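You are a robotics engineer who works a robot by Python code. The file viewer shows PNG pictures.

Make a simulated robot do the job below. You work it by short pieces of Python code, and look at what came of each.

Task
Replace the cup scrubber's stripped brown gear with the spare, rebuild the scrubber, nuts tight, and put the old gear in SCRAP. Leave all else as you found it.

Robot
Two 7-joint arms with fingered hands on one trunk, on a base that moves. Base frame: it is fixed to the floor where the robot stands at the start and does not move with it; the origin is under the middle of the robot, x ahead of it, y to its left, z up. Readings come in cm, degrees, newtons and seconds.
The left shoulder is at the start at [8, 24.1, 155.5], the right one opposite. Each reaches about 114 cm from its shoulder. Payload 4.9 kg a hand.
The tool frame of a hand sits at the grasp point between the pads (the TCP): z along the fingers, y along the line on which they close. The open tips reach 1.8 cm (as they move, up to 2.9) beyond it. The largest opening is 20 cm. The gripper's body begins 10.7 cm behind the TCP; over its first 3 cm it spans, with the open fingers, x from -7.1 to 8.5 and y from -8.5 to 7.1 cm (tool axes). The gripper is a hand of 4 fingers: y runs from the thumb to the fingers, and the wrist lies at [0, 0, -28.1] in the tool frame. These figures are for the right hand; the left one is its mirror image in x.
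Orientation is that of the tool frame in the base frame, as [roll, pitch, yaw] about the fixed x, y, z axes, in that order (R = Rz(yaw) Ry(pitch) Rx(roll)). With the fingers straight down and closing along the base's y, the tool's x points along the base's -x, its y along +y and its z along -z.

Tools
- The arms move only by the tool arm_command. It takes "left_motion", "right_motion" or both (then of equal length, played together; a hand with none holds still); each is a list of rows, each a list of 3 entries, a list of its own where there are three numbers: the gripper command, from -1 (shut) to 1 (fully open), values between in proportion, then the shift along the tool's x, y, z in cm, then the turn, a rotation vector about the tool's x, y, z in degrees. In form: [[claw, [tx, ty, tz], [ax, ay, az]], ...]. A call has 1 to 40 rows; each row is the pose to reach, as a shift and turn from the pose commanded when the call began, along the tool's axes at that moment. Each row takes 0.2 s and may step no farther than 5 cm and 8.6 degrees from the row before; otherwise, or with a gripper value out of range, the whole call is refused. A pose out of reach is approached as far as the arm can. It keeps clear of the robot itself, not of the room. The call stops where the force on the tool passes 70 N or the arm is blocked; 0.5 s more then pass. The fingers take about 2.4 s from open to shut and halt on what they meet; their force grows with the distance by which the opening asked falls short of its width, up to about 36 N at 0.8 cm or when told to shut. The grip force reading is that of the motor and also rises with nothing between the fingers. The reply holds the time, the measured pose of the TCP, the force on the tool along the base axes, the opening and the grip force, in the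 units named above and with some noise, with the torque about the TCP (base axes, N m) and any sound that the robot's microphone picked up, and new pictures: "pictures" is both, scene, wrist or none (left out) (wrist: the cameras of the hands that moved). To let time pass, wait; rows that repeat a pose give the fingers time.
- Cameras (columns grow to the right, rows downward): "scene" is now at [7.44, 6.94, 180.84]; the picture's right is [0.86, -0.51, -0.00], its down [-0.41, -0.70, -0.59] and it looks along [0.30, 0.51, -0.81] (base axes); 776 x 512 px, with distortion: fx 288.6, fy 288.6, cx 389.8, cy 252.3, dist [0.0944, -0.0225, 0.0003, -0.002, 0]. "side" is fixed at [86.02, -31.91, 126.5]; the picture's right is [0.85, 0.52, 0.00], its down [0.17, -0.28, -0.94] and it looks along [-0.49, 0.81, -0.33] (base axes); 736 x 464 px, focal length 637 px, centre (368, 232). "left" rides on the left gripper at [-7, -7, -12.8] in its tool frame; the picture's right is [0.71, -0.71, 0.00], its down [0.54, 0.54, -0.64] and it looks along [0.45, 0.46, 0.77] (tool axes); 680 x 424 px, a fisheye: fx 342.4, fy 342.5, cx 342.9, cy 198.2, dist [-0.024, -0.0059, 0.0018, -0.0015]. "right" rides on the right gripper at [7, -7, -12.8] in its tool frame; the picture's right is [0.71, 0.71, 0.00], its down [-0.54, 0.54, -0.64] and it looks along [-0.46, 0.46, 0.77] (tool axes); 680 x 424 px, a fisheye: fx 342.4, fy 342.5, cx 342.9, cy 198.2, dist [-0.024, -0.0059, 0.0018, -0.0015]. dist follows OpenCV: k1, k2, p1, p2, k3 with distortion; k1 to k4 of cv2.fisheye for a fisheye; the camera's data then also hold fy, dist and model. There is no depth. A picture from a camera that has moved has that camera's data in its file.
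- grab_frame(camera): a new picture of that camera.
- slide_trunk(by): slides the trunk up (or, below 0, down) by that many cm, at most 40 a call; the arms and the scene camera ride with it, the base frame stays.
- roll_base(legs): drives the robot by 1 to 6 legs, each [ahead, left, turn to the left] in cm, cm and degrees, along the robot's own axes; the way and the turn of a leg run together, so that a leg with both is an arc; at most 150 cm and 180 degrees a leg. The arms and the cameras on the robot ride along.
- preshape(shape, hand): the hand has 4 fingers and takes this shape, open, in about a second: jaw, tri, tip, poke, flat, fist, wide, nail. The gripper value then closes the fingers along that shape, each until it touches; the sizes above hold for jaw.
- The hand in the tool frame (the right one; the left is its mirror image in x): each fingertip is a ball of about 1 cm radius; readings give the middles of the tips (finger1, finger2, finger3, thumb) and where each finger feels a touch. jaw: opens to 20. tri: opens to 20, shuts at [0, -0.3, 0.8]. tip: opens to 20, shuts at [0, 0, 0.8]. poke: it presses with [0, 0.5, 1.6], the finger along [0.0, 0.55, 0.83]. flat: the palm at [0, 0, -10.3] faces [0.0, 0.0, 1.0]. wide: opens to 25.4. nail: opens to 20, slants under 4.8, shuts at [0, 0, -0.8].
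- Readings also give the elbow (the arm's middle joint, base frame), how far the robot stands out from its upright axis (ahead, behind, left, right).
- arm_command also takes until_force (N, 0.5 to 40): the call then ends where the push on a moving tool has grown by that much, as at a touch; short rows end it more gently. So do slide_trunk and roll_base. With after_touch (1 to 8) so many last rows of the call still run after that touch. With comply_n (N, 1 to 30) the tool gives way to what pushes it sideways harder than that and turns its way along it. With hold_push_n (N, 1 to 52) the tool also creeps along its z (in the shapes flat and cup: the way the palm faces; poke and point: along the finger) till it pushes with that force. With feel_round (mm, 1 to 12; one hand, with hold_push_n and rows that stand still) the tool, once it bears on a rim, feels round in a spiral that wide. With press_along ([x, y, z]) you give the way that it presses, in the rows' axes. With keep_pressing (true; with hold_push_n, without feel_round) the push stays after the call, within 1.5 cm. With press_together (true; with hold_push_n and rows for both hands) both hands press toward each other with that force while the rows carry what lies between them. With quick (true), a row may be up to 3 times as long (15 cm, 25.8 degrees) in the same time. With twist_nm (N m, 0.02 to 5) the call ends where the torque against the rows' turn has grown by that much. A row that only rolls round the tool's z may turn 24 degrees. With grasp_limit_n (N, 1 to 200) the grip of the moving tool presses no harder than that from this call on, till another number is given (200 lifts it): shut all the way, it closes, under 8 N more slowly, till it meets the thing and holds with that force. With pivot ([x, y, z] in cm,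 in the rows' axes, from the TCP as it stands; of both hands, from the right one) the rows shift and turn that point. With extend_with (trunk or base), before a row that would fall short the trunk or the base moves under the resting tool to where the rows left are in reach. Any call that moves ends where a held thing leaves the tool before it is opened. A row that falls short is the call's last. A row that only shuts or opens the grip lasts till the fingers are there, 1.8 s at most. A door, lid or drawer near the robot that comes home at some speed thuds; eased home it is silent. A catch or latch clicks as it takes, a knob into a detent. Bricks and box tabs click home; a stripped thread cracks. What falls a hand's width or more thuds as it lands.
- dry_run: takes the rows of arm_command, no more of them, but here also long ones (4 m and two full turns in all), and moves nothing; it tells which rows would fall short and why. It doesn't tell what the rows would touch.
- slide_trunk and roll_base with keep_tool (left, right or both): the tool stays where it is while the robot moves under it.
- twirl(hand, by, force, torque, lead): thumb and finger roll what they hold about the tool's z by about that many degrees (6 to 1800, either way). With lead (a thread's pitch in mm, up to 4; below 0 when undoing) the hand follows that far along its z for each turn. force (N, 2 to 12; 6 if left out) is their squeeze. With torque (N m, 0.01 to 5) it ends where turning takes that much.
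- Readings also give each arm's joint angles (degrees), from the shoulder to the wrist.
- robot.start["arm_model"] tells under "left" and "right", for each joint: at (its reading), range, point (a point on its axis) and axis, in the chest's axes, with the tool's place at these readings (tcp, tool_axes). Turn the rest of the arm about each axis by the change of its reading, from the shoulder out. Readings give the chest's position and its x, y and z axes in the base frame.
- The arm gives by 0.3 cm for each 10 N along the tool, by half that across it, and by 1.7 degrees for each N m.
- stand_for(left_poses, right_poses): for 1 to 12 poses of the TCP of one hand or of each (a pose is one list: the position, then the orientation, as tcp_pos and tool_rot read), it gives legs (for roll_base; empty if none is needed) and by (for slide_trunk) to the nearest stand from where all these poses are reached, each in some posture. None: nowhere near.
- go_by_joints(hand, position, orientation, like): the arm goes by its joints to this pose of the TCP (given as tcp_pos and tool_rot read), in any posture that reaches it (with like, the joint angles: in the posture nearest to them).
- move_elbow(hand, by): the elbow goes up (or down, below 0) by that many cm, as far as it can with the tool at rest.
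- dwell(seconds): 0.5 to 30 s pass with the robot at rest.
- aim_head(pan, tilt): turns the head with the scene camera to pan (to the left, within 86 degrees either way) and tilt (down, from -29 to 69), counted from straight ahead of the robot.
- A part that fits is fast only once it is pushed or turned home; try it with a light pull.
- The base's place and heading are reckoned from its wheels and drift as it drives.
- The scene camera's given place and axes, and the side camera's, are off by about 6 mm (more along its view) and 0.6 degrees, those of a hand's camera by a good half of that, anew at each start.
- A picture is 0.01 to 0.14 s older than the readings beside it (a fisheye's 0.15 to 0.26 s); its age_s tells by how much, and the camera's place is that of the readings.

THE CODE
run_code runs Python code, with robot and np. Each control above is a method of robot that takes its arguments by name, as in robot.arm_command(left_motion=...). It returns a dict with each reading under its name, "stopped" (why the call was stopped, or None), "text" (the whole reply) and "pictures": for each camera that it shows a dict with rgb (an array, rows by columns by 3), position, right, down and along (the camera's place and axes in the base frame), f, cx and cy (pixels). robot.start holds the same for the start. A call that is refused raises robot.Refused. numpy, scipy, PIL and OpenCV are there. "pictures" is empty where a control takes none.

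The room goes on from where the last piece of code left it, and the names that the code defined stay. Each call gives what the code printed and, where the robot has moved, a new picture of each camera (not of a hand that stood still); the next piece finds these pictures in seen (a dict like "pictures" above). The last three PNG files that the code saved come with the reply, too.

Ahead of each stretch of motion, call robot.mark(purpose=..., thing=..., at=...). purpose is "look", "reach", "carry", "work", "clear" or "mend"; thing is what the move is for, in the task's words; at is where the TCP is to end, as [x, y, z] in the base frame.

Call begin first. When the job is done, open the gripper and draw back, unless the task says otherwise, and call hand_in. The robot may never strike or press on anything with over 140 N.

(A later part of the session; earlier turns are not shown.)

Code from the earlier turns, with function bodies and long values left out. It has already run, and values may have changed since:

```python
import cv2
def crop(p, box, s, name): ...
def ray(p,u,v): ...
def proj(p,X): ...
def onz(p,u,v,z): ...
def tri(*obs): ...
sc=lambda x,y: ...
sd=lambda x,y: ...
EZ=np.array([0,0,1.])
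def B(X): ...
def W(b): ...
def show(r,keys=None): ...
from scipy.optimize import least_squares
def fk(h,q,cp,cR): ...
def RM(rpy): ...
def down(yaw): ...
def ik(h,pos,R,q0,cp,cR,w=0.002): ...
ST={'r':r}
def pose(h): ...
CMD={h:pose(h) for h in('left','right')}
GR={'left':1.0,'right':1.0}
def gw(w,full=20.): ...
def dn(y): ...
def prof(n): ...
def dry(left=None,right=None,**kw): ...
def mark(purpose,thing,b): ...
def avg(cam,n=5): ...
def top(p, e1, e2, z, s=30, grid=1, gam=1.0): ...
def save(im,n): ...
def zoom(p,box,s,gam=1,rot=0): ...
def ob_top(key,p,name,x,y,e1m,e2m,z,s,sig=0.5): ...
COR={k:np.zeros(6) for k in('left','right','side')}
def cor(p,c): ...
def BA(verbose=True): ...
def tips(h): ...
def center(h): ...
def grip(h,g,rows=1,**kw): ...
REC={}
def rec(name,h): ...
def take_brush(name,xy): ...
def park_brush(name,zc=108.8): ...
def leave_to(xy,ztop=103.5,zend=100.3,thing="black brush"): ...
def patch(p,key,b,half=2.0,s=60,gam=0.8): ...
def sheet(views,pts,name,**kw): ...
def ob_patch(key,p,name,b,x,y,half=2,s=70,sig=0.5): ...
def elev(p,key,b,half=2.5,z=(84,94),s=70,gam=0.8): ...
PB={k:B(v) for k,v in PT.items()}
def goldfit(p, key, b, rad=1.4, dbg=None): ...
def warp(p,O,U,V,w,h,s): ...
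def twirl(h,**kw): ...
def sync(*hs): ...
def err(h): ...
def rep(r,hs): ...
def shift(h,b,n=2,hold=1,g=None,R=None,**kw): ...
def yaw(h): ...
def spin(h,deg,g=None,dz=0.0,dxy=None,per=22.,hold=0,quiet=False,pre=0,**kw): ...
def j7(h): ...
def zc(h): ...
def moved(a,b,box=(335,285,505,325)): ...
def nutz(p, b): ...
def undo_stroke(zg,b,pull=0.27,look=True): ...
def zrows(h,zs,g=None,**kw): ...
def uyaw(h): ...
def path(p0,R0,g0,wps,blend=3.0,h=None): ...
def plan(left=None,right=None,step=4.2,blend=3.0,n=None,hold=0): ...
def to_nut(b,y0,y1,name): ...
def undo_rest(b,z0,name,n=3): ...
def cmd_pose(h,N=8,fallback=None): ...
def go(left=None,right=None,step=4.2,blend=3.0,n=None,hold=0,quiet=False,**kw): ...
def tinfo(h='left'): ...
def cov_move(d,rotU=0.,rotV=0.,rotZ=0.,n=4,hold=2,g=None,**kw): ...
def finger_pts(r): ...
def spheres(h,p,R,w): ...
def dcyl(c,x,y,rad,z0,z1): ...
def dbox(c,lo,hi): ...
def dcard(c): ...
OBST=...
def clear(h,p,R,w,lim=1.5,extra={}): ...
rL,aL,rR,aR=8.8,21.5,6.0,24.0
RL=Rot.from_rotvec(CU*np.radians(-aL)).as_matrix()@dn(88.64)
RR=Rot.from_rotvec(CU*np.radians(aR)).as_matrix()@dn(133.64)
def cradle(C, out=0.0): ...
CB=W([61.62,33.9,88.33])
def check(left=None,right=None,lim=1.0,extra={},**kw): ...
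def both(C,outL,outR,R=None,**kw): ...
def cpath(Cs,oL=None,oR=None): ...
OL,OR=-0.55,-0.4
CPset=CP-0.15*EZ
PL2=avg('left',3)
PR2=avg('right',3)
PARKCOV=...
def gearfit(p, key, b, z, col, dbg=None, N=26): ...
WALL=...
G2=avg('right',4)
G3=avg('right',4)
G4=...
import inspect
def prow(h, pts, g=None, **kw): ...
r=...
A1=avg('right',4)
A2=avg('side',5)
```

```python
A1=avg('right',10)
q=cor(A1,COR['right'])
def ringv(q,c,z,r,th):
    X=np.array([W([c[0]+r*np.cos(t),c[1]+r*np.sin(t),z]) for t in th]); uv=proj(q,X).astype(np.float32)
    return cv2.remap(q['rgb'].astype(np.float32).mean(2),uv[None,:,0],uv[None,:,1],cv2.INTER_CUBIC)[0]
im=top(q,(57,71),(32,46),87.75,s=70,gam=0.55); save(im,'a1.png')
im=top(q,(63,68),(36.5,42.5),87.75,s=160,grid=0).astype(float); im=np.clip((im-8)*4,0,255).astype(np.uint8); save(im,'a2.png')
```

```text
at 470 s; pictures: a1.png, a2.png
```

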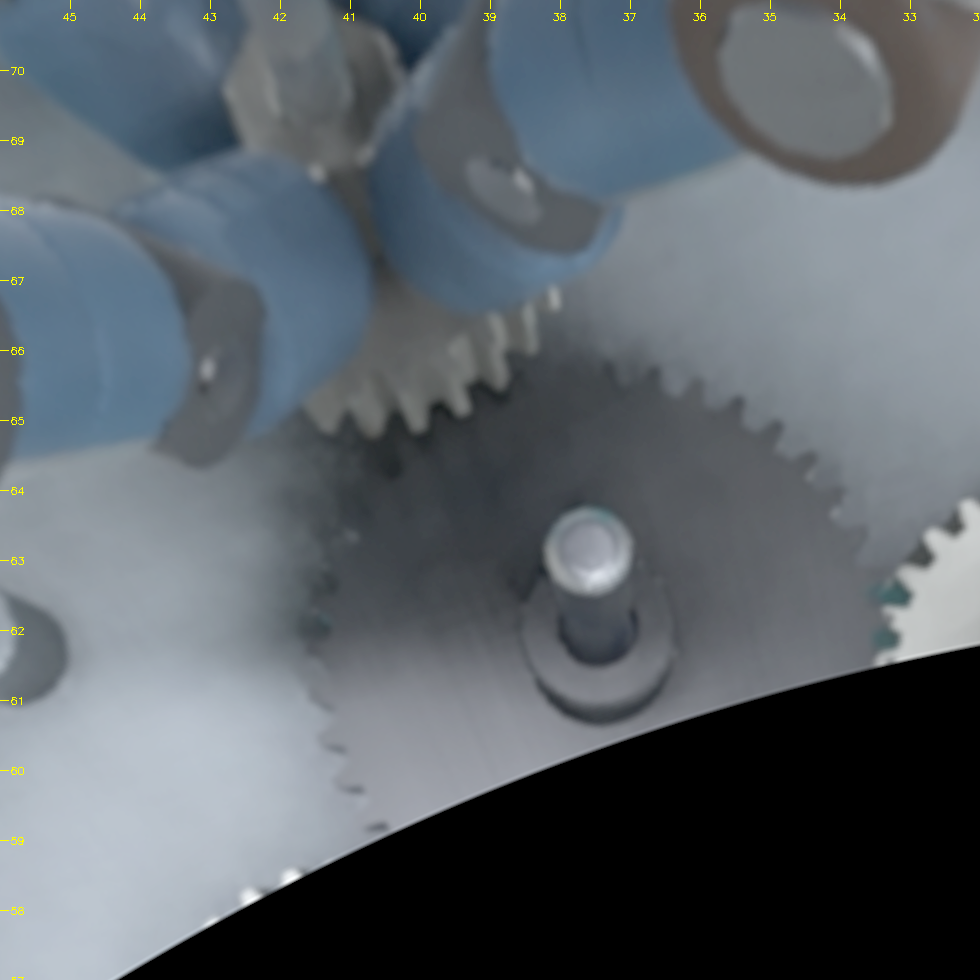

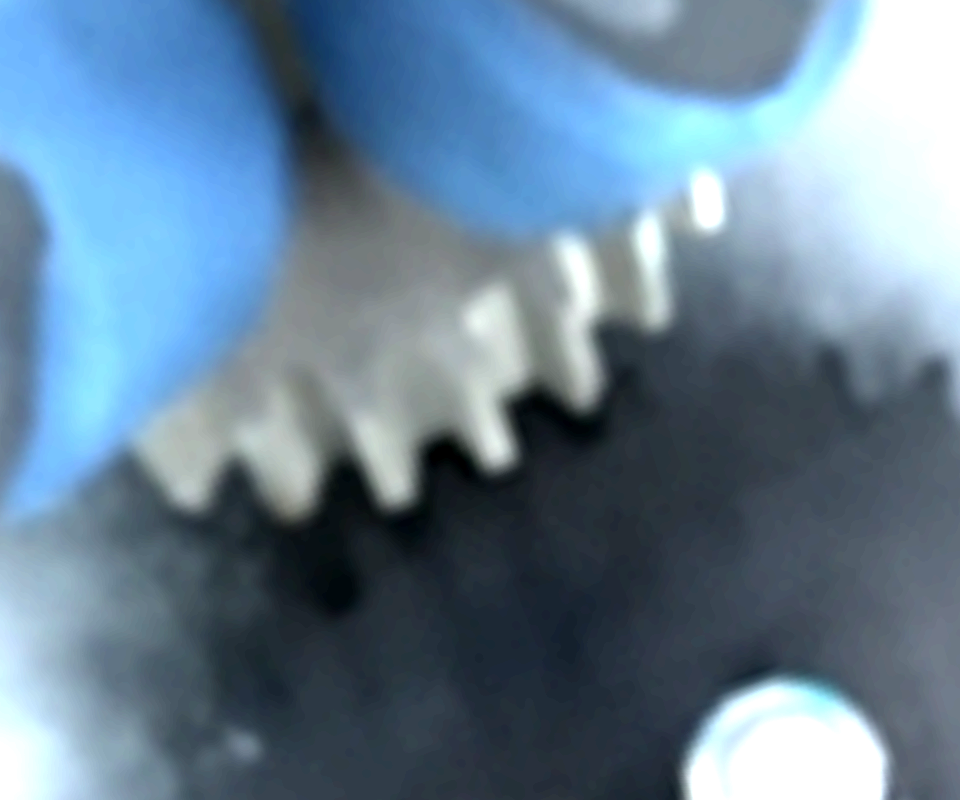

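```python
mark('work','spare gear',[67.55,40.46,89.8])
p0,R0=CMD['right']; d=[float(c) for c in R0.T@W([0.08,0.0,0])]
rows=[[GR['right'],d,[0,0,a]] for a in (0,0.8,1.6,2.4,1.6,0.8,0,-0.8,-1.6,-2.4,-1.6,-0.8,0)]
r=robot.arm_command(right_motion=rows,hold_push_n=3); ST['r']=r; sync('right'); rep(r,['right']); print(center('right'))
print(r['text'][-400:])
A1=avg('right',5); A2=avg('side',5)
save(np.hstack([elev(A2,'side',PB['pB'],half=4,z=(85,95),s=60)]),'a1.png')
save(top(cor(A1,COR['right']),(57,71),(32,46),87.75,s=70,gam=0.55),'a2.png')
```

```text
t 473.0  
  right [67.58 40.58 89.85] rot [-179.8, 0.2, 177.4] err [ 0.14  0.03 -0.19] F [-0.41 -1.88 -0.1 ] T [-0.01  0.    0.  ] w 1.35 gf 13.4 j7 -8.7 touch [[0.92, 0.02, 0.76], [-0.09, 0.99, 0.72], [-0.95, -0.07, 0.73], [0.07, -0.92, 0.8]]
(array([0.03, 0.09, 0.  ]), array([67.59, 40.68, 89.85]), np.float64(1.32), np.float64(1.19))
35.8, -74.7, -8.7]
right_elbow: [37.84, 24.44, 132.48]
right joints allow a turn about the tool's z of: [200.0, -170.0]
trunk travel left (down, up): [-68.9, 15.1]
robot x, y, heading: [-2.37, 29.21, 20.9]
stands out: [66.1, 30.0, 55.9, 32.1]
chest position: [-1.85, 29.41, 167.12]
chest axes: [[0.9355, 0.3533, -0.0035], [-0.3533, 0.9355, -0.0014], [0.0027, 0.0025, 1.0]]
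head pan, tilt: [3.0, 58.0]
at 473 s; pictures: scene, right, side, a1.png, a2.png
```

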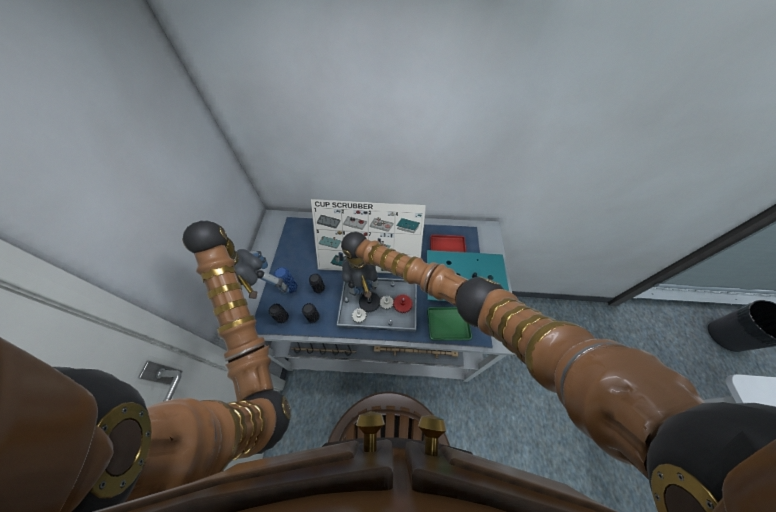

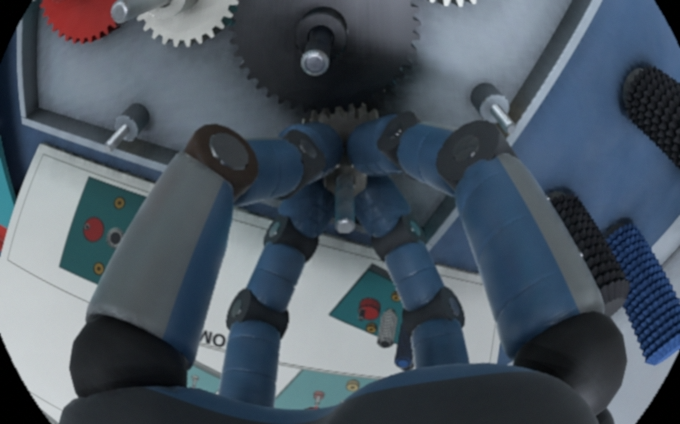

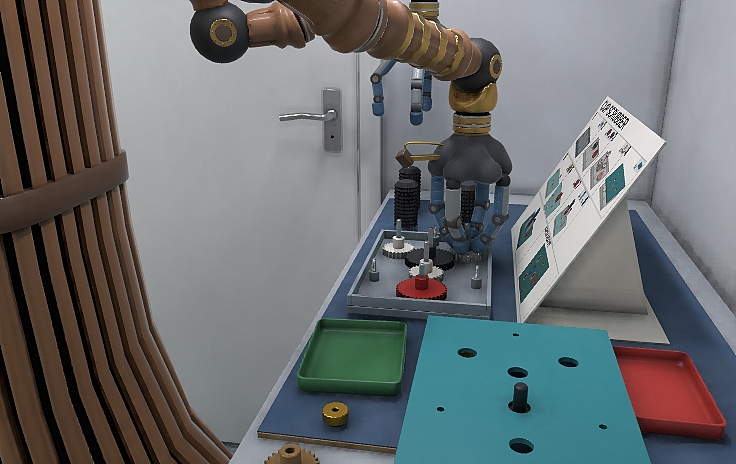

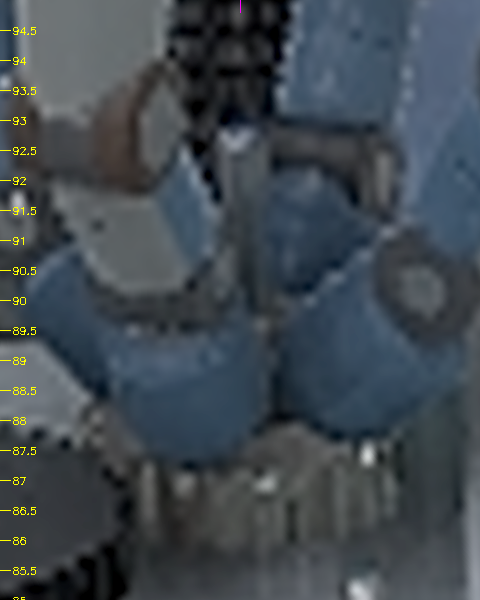

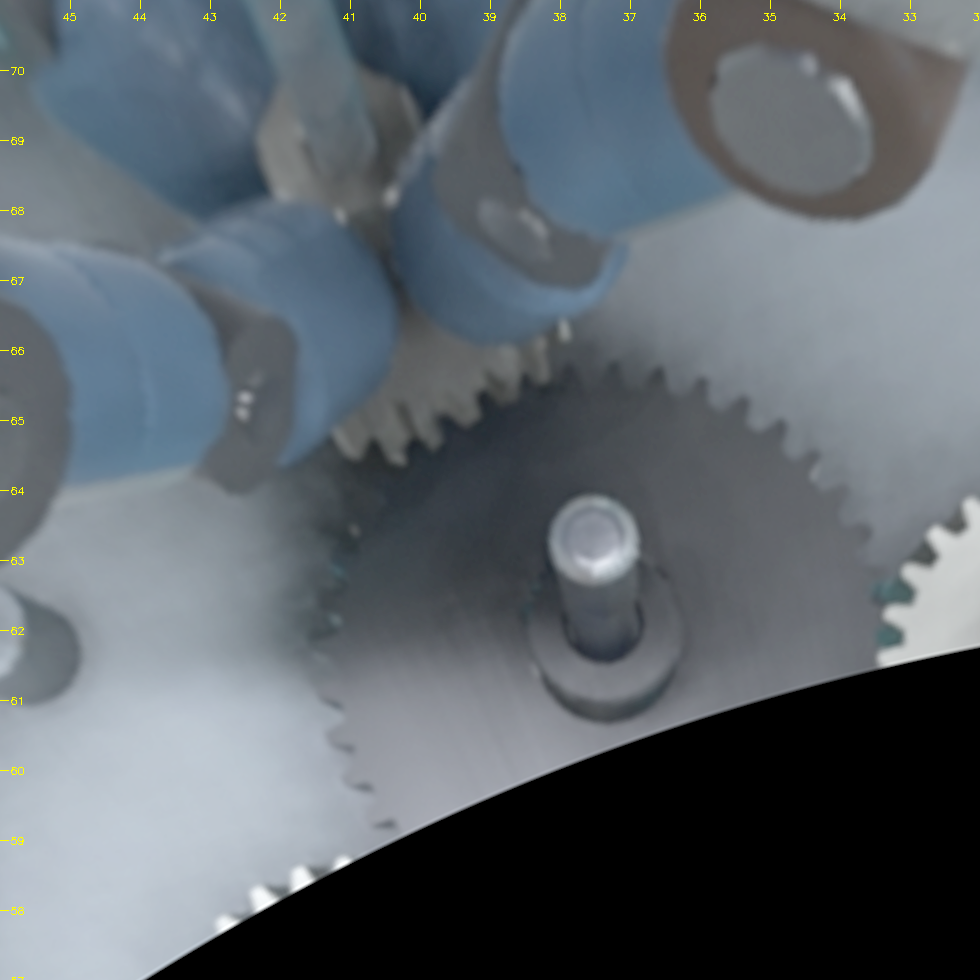

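```python
r=prow('right',[(0,-0.04,-z) for z in (0.1,0.2,0.3,0.4,0.5,0.6)],until_force=6); print(r['text'][:300])
tinfo('right')
print({k:(B(v['pose'][0]),v['q']) for k,v in REC.items() if k in('cover_home','gear_home')})
print(B(CB),B(CPset),RL,RR,rL,rR,OL,OR, yaw('right'),uyaw('right'))
print(OBST, PARKCOV, WALL)
```

```text
t 474.8 STOP: stopped in row 6 (right hand): the force on the tool changed by as much as was asked; the commanded pose now l 
  right [67.48 40.48 89.56] rot [-179.9, 0.3, 177.6] err [ 0.04 -0.01 -0.13] F [-0.28  0.11  0.3 ] T [-0.05  0.01  0.04] w 1.34 gf 14.2 j7 -8.9 touch [[0.93, 0.09, 0.7], [-0.06, 0.99, 0.85], [-1.01, -0.11, 0.65], [0.09, -0.94, 0.85]]
time: 474.8
left_tcp_pos: [26.87, 87.79, 106.78]
left_tool_rot: [-179.9, 0.0, 110.0]
left_contact_force: [-0.2, -0.8, -0.6]
left_ft_torque: [0.01, -0.01, 0.0]
left_width: 15.6
left_grasp_force: 0.1
left_shape: jaw
left_fingertips: [[-8.73, 0.01, 0.79], [-0.01, 8.78, 0.8], [8.65, 0.02, 0.85], [-0.05,
  tips [[1.69, 0.0, 0.77], [-0.05, 1.69, 0.8], [-1.63, 0.0, 0.7], [-0.02, -1.5, 0.78]]
  touch world [[66.67, 40.93, 88.85], [67.94, 41.36, 88.71], [68.37, 39.97, 88.92], [67.03, 39.65, 88.71]]
{'cover_home': (array([61.67, 28.7 , 88.3 ]), [-16.4, 10.3, -18.5, 75.4, -5.1, -90.5, 33.7]), 'gear_home': (array([67.6 , 40.51, 89.86]), [-3.4, 36.8, -69.3, 56.8, 35.2, -74.5, -2.8])}
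[61.62 33.9  88.33] [74.   -0.53 87.45] [[-3.17305804e-01  9.40050268e-01  1.24990080e-01]
 [ 8.74639284e-01  3.41035912e-01 -3.44529576e-01]
 [-3.66501227e-01  1.81607507e-16 -9.30417568e-01]] [[-0.88501632  0.44441552 -0.1387118 ]
 [ 0.3660994   0.84839701  0.38235289]
 [ 0.28760624  0.28760624 -0.91354546]] 8.8 6.0 -0.55 -0.4 156.06633854615188 156.06633854615188
{'pA': <function <lambda> at 0x7ff4b321fc40>, 'pB': <function <lambda> at 0x7ff4b2976520>, 'pC': <function <lambda> at 0x7ff4b2976020>, 'pM': <function <lambda> at 0x7ff4b29760c0>, 'pK': <function <lambda> at 0x7ff4b2976160>, 'studnA': <function <lambda> at 0x7ff4b2975f80>, 'studnB': <function <lambda> at 0x7ff4b2975ee0>, 'studnC': <function <lambda> at 0x7ff4b2975d00>, 'blue': <function <lambda> at 0x7ff4b2975da0>, 'bA': <function <lambda> at 0x7ff4b2975e40>, 'bB': <function <lambda> at 0x7ff4b2975c60>, 'bC': <function <lambda> at 0x7ff4b2975bc0>, 'card': <function dcard at 0x7ff4b321f060>, 'mat': <function <lambda> at 0x7ff4b2974860>, 'bench': <function <lambda> at 0x7ff4b2975a80>, 'green': <function <lambda> at 0x7ff4b2975b20>, 'red': <function <lambda> at 0x7ff4b29747c0>, 'base': <function <lambda> at 0x7ff4b31fe700>} {'parked cover': <function <lambda> at 0x7ff4b31fdbc0>, 'handle': <function <lambda> at 0x7ff4b31fe980>} {'wall': <function <lambda> at 0x7ff4b2918b80>, 'hubM': <function <lambda> at 0x7ff4b2919f80>}
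at 475 s; pictures: scene, side
```

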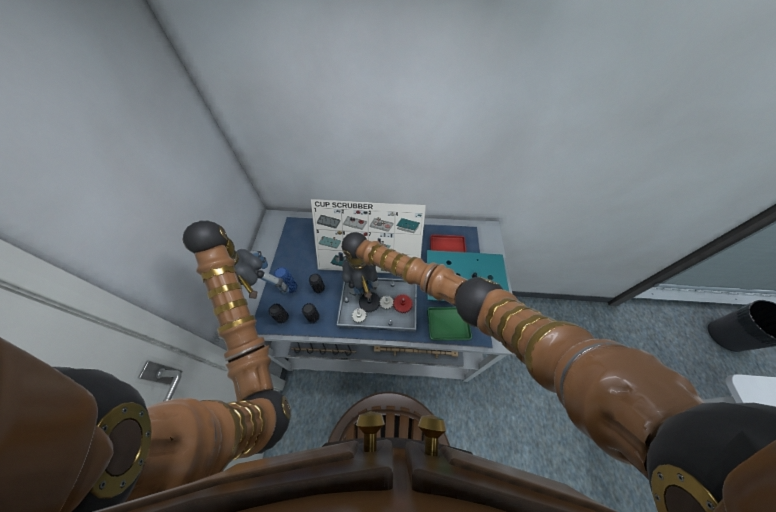

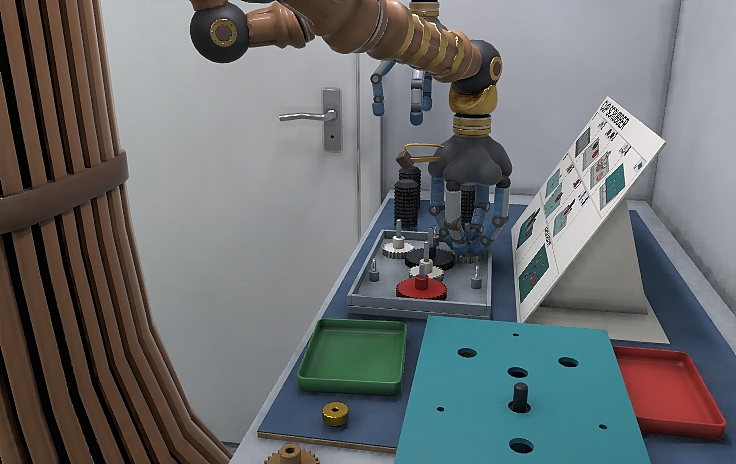

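```python
mark('clear','spare gear',[67.5,40.5,97.5])
r=grip('right',gw(3.4),rows=3)
rec('spare_home','right')
save(top(cor(REC['spare_home']['pic'],COR['right']),(60,71),(34,46),87.75,s=70,gam=0.55),'a2.png')
pL,pR=cradle(CPset+EZ*3,1.2); print(B(pL),B(pR))
pL0,pR0=cradle(CPset,1.2)
c=B(CMD['right'][0])
PLAN=dict(right=[(W([c[0],c[1],98]),156,None),(W([71,12,103]),None,gw(6)),(pR+EZ*4,RR,gw(10)),(pR,RR,None)],
          left=[(W([58,66,108]),None,None),(W([62,42,107]),None,None),(pL+EZ*5,RL,None),(pL,RL,None)])
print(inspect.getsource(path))
check(**PLAN,lim=2,extra={**PARKCOV,**WALL}); dry(**PLAN)
```

```text
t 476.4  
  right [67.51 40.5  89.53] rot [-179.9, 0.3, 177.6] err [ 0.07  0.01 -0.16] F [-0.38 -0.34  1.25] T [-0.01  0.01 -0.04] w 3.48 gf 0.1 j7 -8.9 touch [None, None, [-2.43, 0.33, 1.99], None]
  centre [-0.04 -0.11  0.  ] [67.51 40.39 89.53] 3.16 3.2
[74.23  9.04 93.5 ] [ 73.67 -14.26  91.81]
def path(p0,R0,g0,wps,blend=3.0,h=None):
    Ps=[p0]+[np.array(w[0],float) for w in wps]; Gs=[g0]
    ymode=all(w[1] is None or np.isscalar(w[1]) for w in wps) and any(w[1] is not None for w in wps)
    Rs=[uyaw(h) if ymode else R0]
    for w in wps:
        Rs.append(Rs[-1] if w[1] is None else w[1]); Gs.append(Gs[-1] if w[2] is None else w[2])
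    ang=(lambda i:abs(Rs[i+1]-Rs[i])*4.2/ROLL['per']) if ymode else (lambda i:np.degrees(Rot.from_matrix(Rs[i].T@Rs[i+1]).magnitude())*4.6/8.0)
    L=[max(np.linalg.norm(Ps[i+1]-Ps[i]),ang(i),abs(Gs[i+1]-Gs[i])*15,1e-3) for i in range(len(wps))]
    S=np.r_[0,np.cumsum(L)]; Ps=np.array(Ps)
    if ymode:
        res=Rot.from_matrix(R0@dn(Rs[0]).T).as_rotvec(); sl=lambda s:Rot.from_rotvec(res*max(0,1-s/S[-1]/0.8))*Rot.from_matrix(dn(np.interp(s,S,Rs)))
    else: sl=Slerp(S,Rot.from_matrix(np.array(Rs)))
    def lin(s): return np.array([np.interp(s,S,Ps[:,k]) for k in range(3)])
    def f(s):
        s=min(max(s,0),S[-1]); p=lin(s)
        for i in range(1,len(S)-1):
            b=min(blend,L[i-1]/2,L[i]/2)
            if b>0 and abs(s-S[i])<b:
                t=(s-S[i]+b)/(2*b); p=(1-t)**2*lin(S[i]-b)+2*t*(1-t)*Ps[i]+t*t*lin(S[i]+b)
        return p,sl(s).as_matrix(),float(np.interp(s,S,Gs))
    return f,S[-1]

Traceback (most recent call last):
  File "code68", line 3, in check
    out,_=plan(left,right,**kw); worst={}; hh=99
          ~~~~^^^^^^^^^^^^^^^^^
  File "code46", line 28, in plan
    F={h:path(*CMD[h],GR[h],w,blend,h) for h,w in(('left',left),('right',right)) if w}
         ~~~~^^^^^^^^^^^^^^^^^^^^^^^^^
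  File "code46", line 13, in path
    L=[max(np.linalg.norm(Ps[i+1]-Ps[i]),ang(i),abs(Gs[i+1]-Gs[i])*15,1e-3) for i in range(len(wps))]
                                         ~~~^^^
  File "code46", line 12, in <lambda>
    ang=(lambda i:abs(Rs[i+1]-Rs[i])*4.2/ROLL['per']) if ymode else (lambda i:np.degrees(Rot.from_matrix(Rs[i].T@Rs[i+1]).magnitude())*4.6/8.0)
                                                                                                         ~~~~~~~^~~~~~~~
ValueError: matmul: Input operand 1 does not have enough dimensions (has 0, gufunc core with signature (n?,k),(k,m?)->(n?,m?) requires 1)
at 476 s; pictures: scene, right, side, a2.png
```

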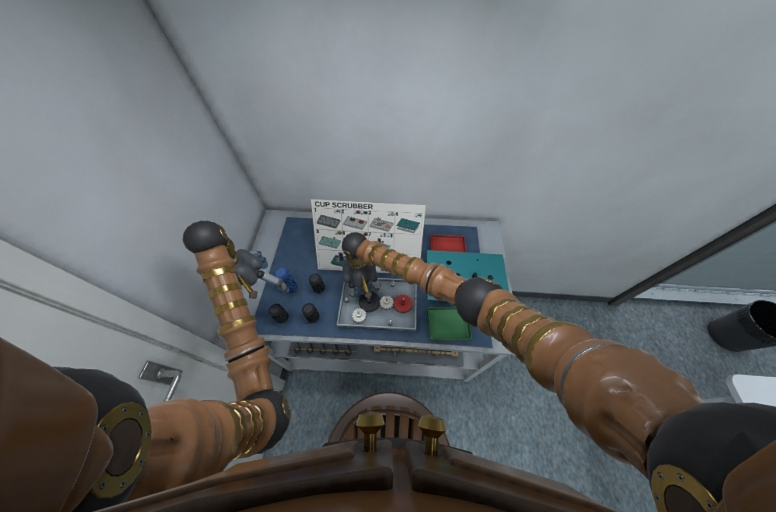

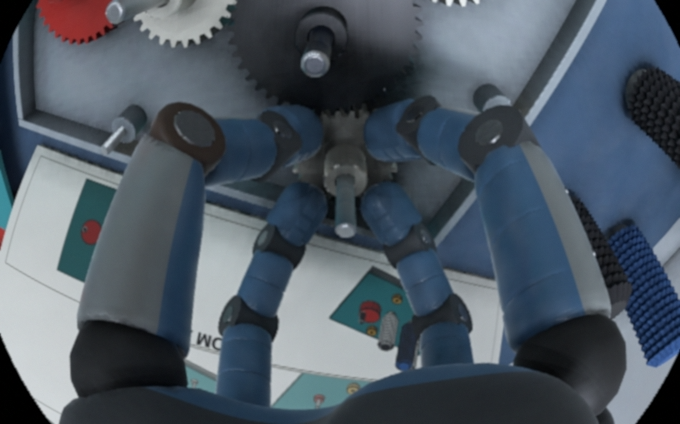

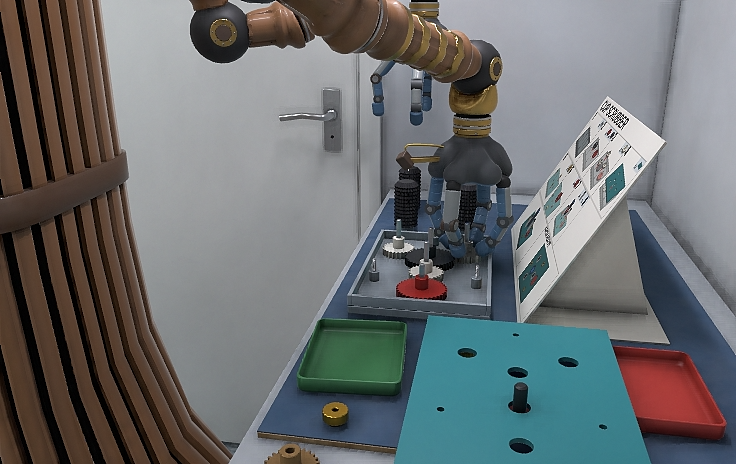

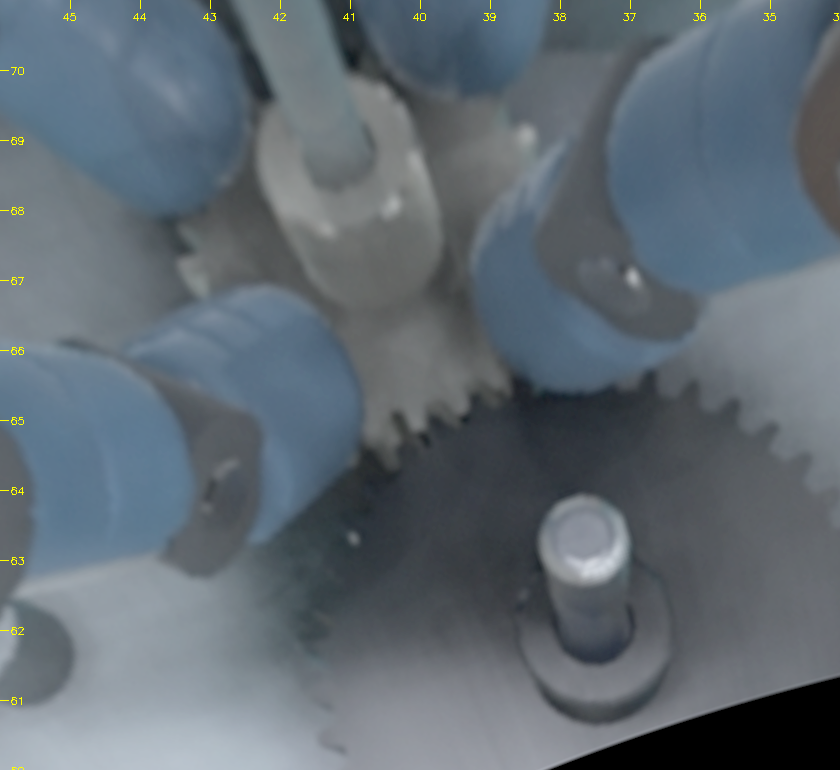

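```python
PLAN=dict(right=[(W([c[0],c[1],99]),None,None),(W([70.5,12,104]),dn(156),gw(6)),(pR+EZ*4,RR,gw(10)),(pR,RR,None)],
          left=[(W([58,66,108]),None,None),(W([61,42,107]),None,None),(W([68,20,103]),RL,None),(pL+EZ*3,RL,None),(pL,RL,None)])
check(**PLAN,lim=2.5,extra={**PARKCOV,**WALL}); dry(**PLAN)
```

```text
21 rows; near: {('right', 'pB'): 1.12, ('right', 'base'): 2.24, ('right', 'wall'): 0.76, ('right', 'hubM'): 2.21, ('left', 'card'): 2.04, ('left', 'parked cover'): 1.13, ('right', 'parked cover'): 0.79, ('left', 'wall'): 2.37} hand-hand 6.8
21 rows; every row is in reach
left fingertips at the last pose, as now bent (base frame): [[68.7, 27.6, 95.6], [74.1, 38.3, 92.4], [63.1, 42.9, 89.2], [57.7, 32.3, 92.4]]
right fingertips at the last pose, as now bent (base frame): [[71.4, 14.8, 92.0], [74.9, 16.0, 92.0], [76.0, 12.9, 90.5], [72.5, 11.5, 90.5]]
at 476 s; pictures: scene, side
```

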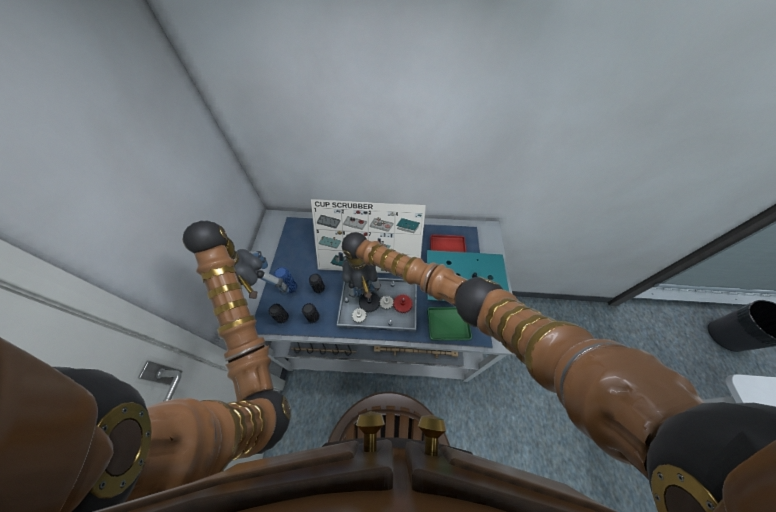

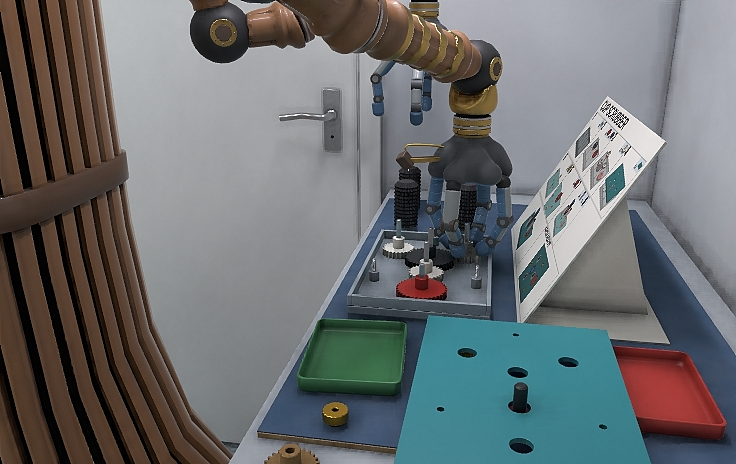

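```python
mark('reach','cover',B(cradle(CPset,0)[1]))
PLAN['right'][0]=(W([c[0],c[1],100]),None,None)
r=go(**PLAN,step=3.6,hold=1,grasp_limit_n=200)
A1=avg('left',4); A2=avg('right',4); A3=avg('side',4)
save(np.vstack([np.hstack([A1['rgb'],A2['rgb']]),np.hstack([PL2['rgb'],PR2['rgb']])]),'a1.png')
save(np.hstack([elev(A3,'side',PB[k],half=3.5,z=(85,94),s=50) for k in ('pC','pM','pB')]),'a2.png')
print(B(PL2['position']),B(A1['position']),B(PR2['position']),B(A2['position']))
```

```text
t 482.0  
  left [74.24  9.17 93.23] rot [-179.9, 21.4, 109.9] err [ 0.08 -0.04  0.09] F [-0.08  0.89  0.1 ] T [-0.01 -0.04  0.01] w 15.6 gf 0.1 j7 26.2 touch None
  right [ 73.78 -14.39  91.79] rot [162.9, -16.9, 157.4] err [ 0.09 -0.19 -0.18] F [-0.42 -0.26  0.6 ] T [-0.05 -0.    0.02] w 9.88 gf 0.0 j7 -57.8 touch None
[ 67.2    7.37 105.05] [ 67.34   7.57 107.63] [ 63.59 -19.07 100.54] [ 63.81 -19.4  103.58]
at 482 s; pictures: scene, right, left, side, a1.png, a2.png
```

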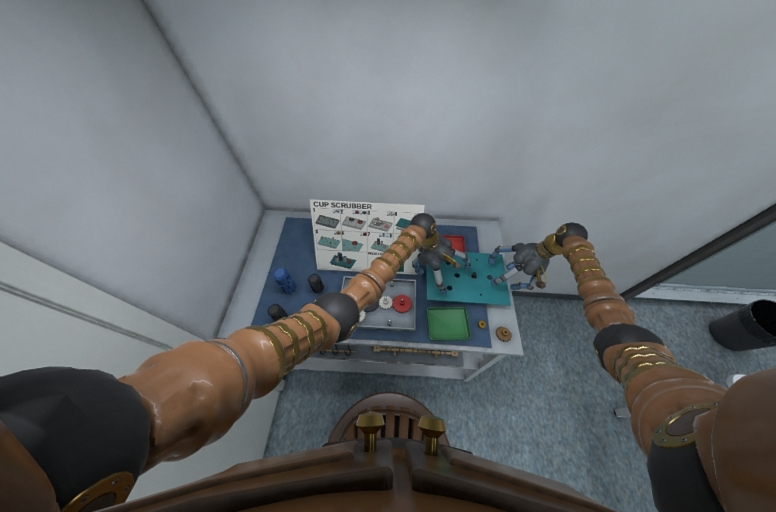

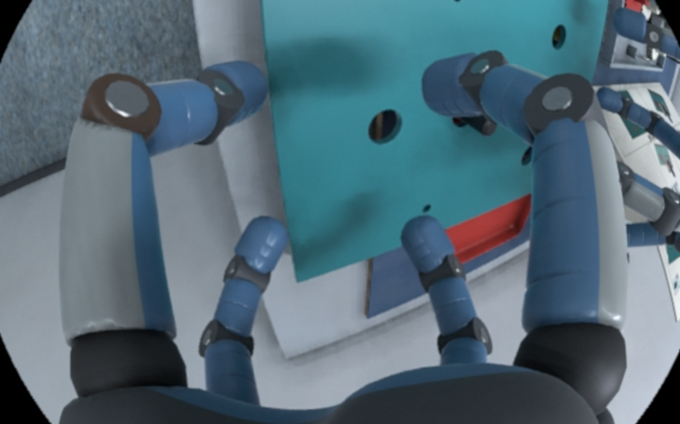

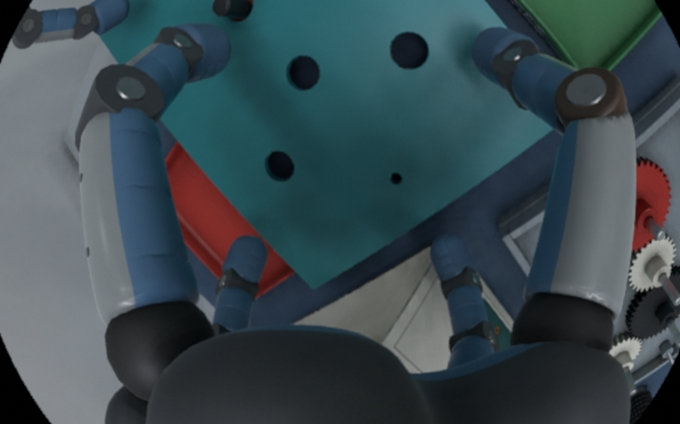

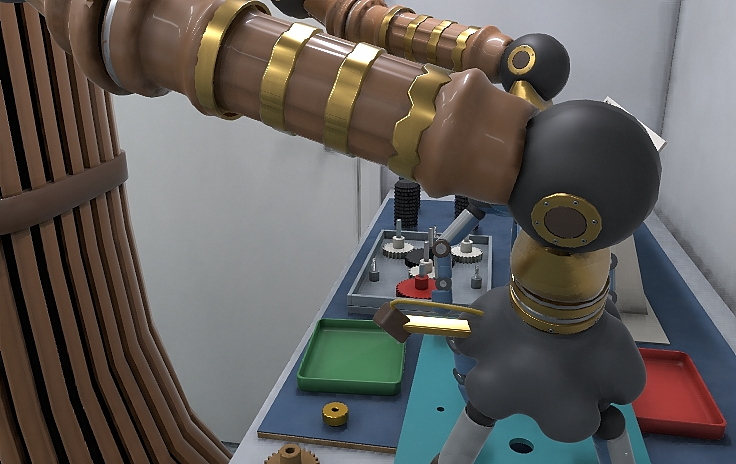

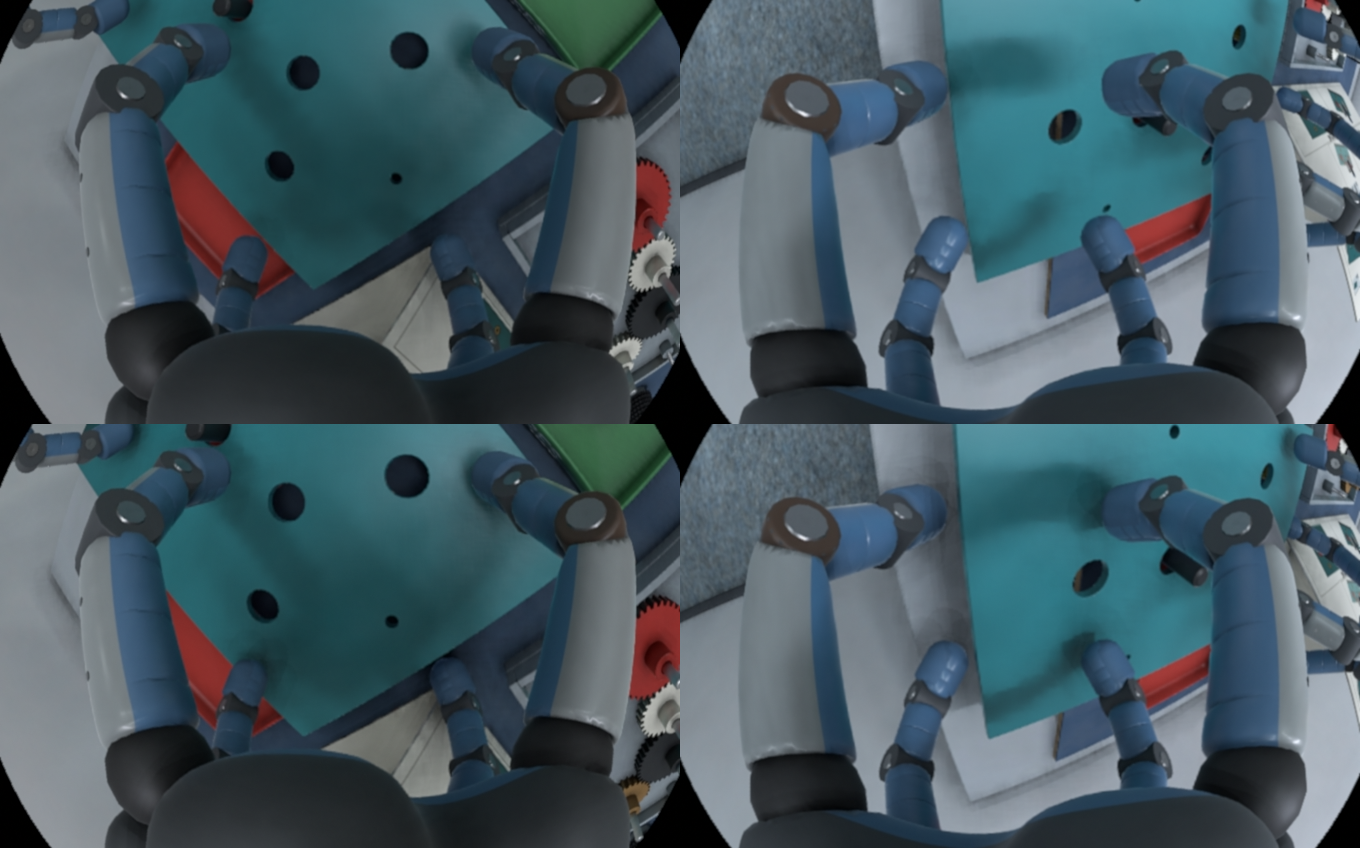

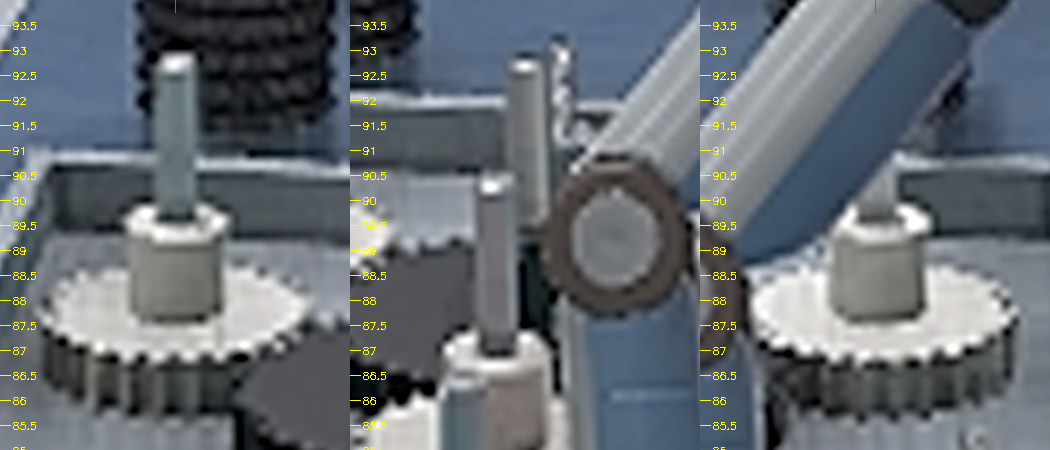

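```python
def holefit(p,key,b,rad,dbg=None,win=0.6):
    # centre of a hole in the teal cover, on the plane z=b[2]
    s=50;half=rad+1.3; im=top(cor(p,COR[key]),(b[0]-half,b[0]+half),(b[1]-half,b[1]+half),b[2],s=s,grid=0).astype(np.float32)
    f=cv2.GaussianBlur(np.minimum(im[...,1],im[...,2])-im[...,0],(0,0),1.0)
    c=np.array([half*s,half*s]); R=rad*s
    for it in range(4):
        pts=[]
        for a_ in np.linspace(0,2*np.pi,72,endpoint=False):
            w=(win if it==0 else 0.22)*s; rs=np.arange(max(R-w,1),R+w,0.5); xs=c[0]+rs*np.cos(a_); ys=c[1]+rs*np.sin(a_)
            v=cv2.remap(f,xs[None].astype(np.float32)-.5,ys[None].astype(np.float32)-.5,cv2.INTER_LINEAR)[0]
            g=np.gradient(v); i=np.argmax(g)
            if 0<i<len(rs)-1: pts.append((xs[i],ys[i]))
        pts=np.array(pts)
        so=least_squares(lambda x:np.hypot(*(pts-x[:2]).T)-x[2],np.r_[c,R],loss='cauchy',f_scale=1.5); c=so.x[:2]; R=so.x[2]
    if dbg is not None:
        o=np.ascontiguousarray((255*(im/255)**.7).astype(np.uint8)); cv2.circle(o,(int(c[0]*16),int(c[1]*16)),int(R*16),(255,0,255),1,cv2.LINE_AA,4); dbg.append(cv2.resize(o,(240,240)))
    return np.round([b[0]+half-c[1]/s,b[1]+half-c[0]/s,R/s],2)
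print(PB)
for n in ('RefL','RefR','CovL1','CovR1','CovL2','CovR2'): print(n,B(globals()[n]['position']))
save(np.vstack([np.hstack([globals()[a]['rgb'],globals()[b]['rgb']]) for a,b in (('RefL','RefR'),('CovL1','CovR1'),('CovL2','CovR2'))]),'a1.png')
off=B(CPset)-B(CB); dbg=[]
for key,p,ks in(('left',A1,('pM','pB','pC','nC')),('right',A2,('pK','nB','pC'))):
    for k in ks:
        b=np.array([PB[k][0]+off[0],PB[k][1]+off[1],88.1]); f=holefit(p,key,b,0.36 if k[0]=='n' else 1.1,dbg); print(key,k,f,np.round(f[:2]-b[:2],2))
save(np.hstack(dbg),'a2.png')
```

```text
{'BL': array([73.29, 49.24, 88.76]), 'BR': array([72.53, 17.82, 88.76]), 'FL': array([50.82, 49.83, 88.76]), 'FR': array([50.09, 18.38, 88.76]), 'bA': array([61.59, 30.78, 99.56]), 'bB': array([67.59, 40.53, 99.57]), 'bC': array([56.12, 40.79, 99.56]), 'blue': array([ 61.74,  37.32, 103.59]), 'crank': array([61.47, 24.52, 92.12]), 'handle': array([61.42, 22.62, 95.09]), 'nA': array([53.73, 29.02, 90.41]), 'nB': array([69.37, 28.64, 90.42]), 'nC': array([62.  , 46.16, 90.42]), 'spare': array([54.82,  7.24, 88.38]), 'pA': array([61.6 , 30.73, 92.8 ]), 'pB': array([67.56, 40.57, 92.77]), 'pC': array([56.11, 40.81, 92.79]), 'pK': array([61.43, 24.52, 91.61]), 'pM': array([61.75, 37.34, 92.8 ])}
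RefL [ 54.75  40.7  105.93]
RefR [ 51.2   16.33 101.45]
CovL1 [ 54.86  40.25 106.86]
CovR1 [ 51.37  16.33 102.43]
CovL2 [ 54.91  40.2  114.  ]
CovR2 [ 51.34  16.55 109.81]
left pM [74.01  3.01  1.03] [-0.12  0.1 ]
left pB [79.86  6.06  1.05] [-0.08 -0.08]
left pC [68.48  6.45  1.08] [-0.01  0.07]
left nC [74.34 11.77  0.33] [-0.04  0.04]
right pK [ 73.65 -10.17   1.12] [-0.16 -0.26]
right nB [81.61 -6.12  0.35] [-0.14 -0.33]
right pC [68.32  6.19  1.05] [-0.17 -0.19]
at 482 s; pictures: a1.png, a2.png
```

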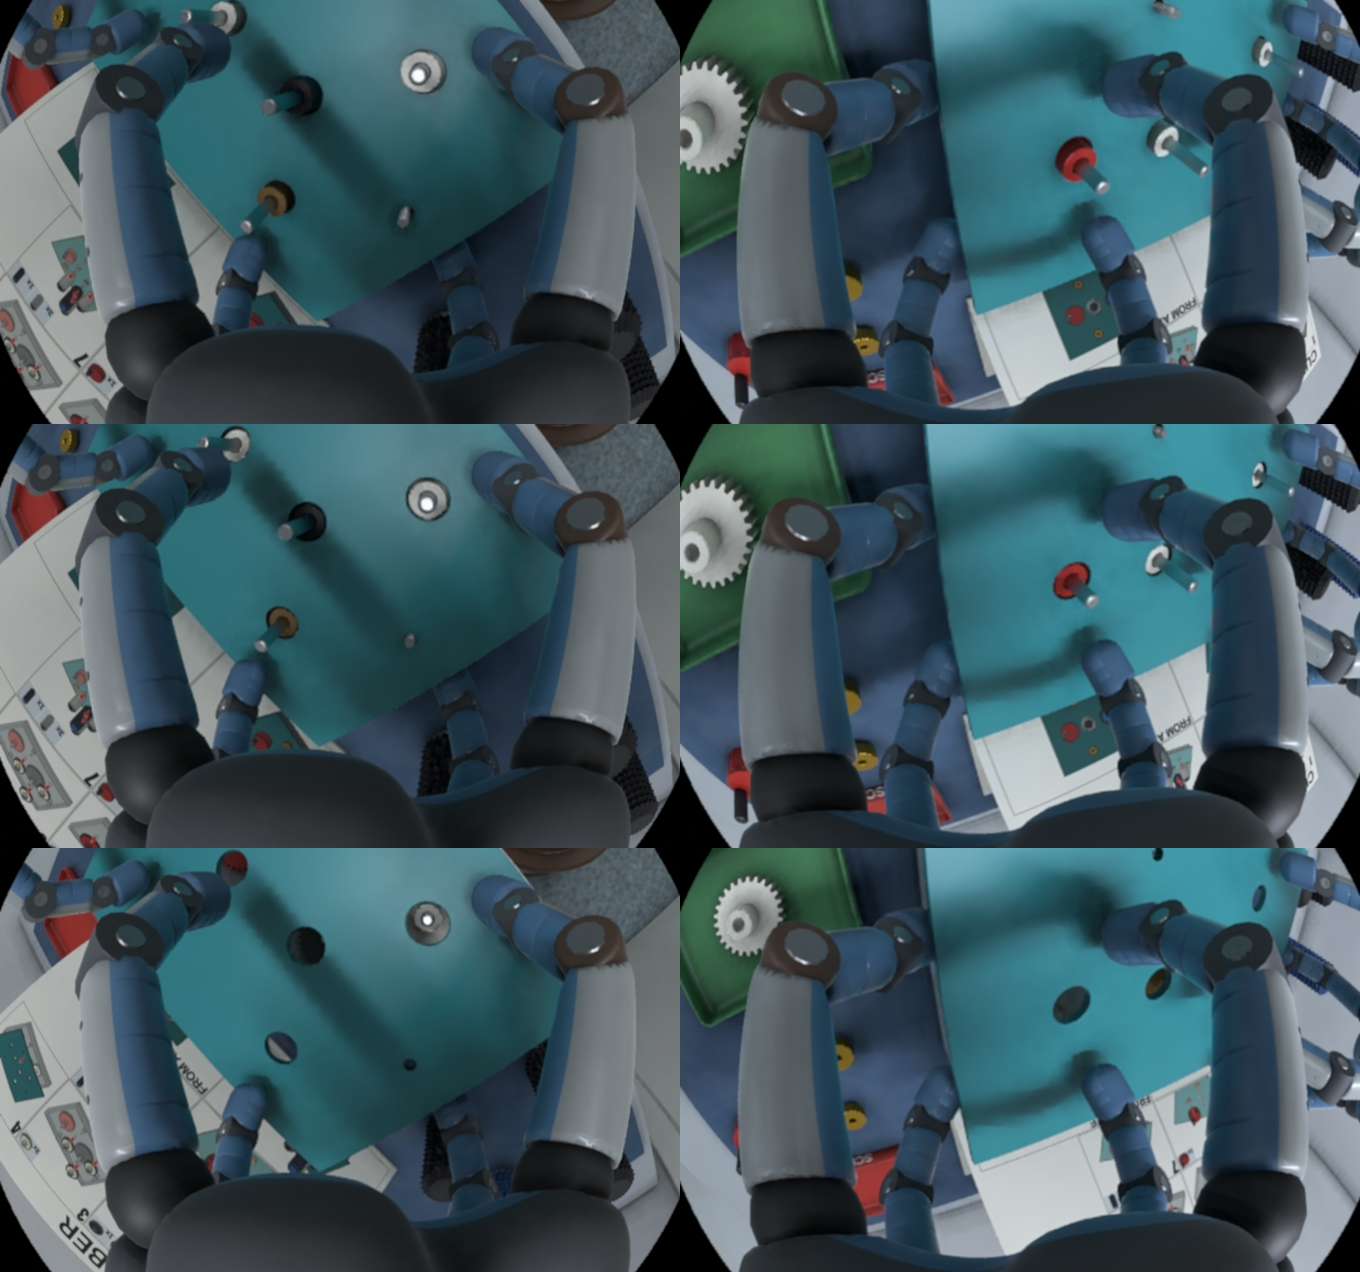

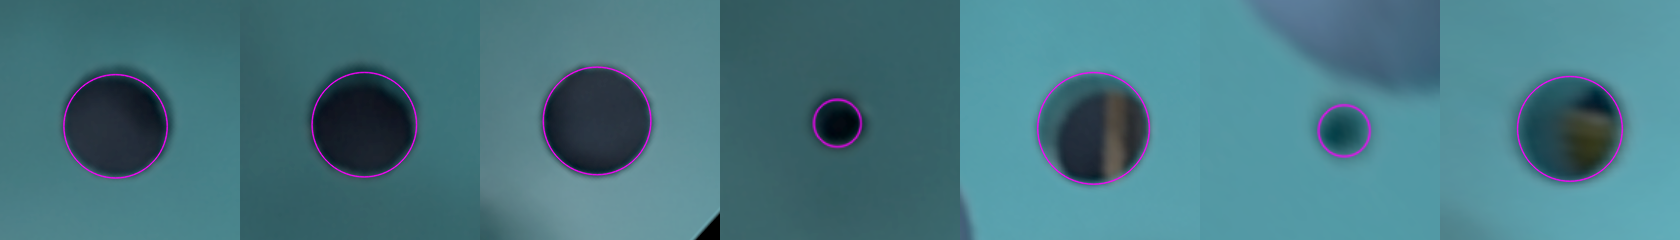

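```python
C0=CPset+W([-0.08,-0.05,0.15])
def cway(seq): return dict(left=[(cradle(C,a)[0],RL,None) for C,a,b in seq],right=[(cradle(C,b)[1],RR,None) for C,a,b in seq])
P_=cway([(C0+EZ*0.15,0.95,1.0),(C0,0.05,0.05)])
check(**P_,lim=1.5,extra={**PARKCOV,**WALL},step=0.9,blend=0.4)
```

```text
8 rows; near: {('left', 'parked cover'): -0.09, ('right', 'parked cover'): -0.04, ('left', 'card'): 1.14, ('left', 'mat'): 0.52, ('left', 'bench'): 1.17, ('right', 'bench'): 0.97} hand-hand 7.2
at 482 s; pictures: none, as the robot has not moved
```

```python
r=go(**P_,step=0.9,blend=0.4,hold=2)
tinfo('left'); tinfo('right')
```

```text
t 484.7  
  left [74.08  7.86 90.73] rot [-179.9, 21.4, 109.9] err [-0.04  0.01  0.08] F [ 0.19 -0.03  0.23] T [ 0.   -0.02  0.  ] w 15.6 gf 0.1 j7 25.2 touch None
  right [ 73.81 -13.28  88.82] rot [162.6, -16.7, 157.6] err [ 0.19 -0.12 -0.14] F [-0.43 -0.54 -0.14] T [ 0.02 -0.01  0.04] w 9.96 gf 0.0 j7 -60.1 touch [None, None, None, [0.59, -5.56, -0.1]]
  tips [[-8.73, 0.01, 0.79], [-0.01, 8.78, 0.8], [8.65, 0.02, 0.85], [-0.05, -8.73, 0.77]]
  touch world []
  tips [[5.86, -0.03, 0.86], [-0.03, 5.92, 0.75], [-5.94, -0.07, 0.74], [-0.03, -6.0, 0.79]]
  touch world [None, None, None, [69.39, -16.43, 87.49]]
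at 485 s; pictures: scene, right, left, side
```

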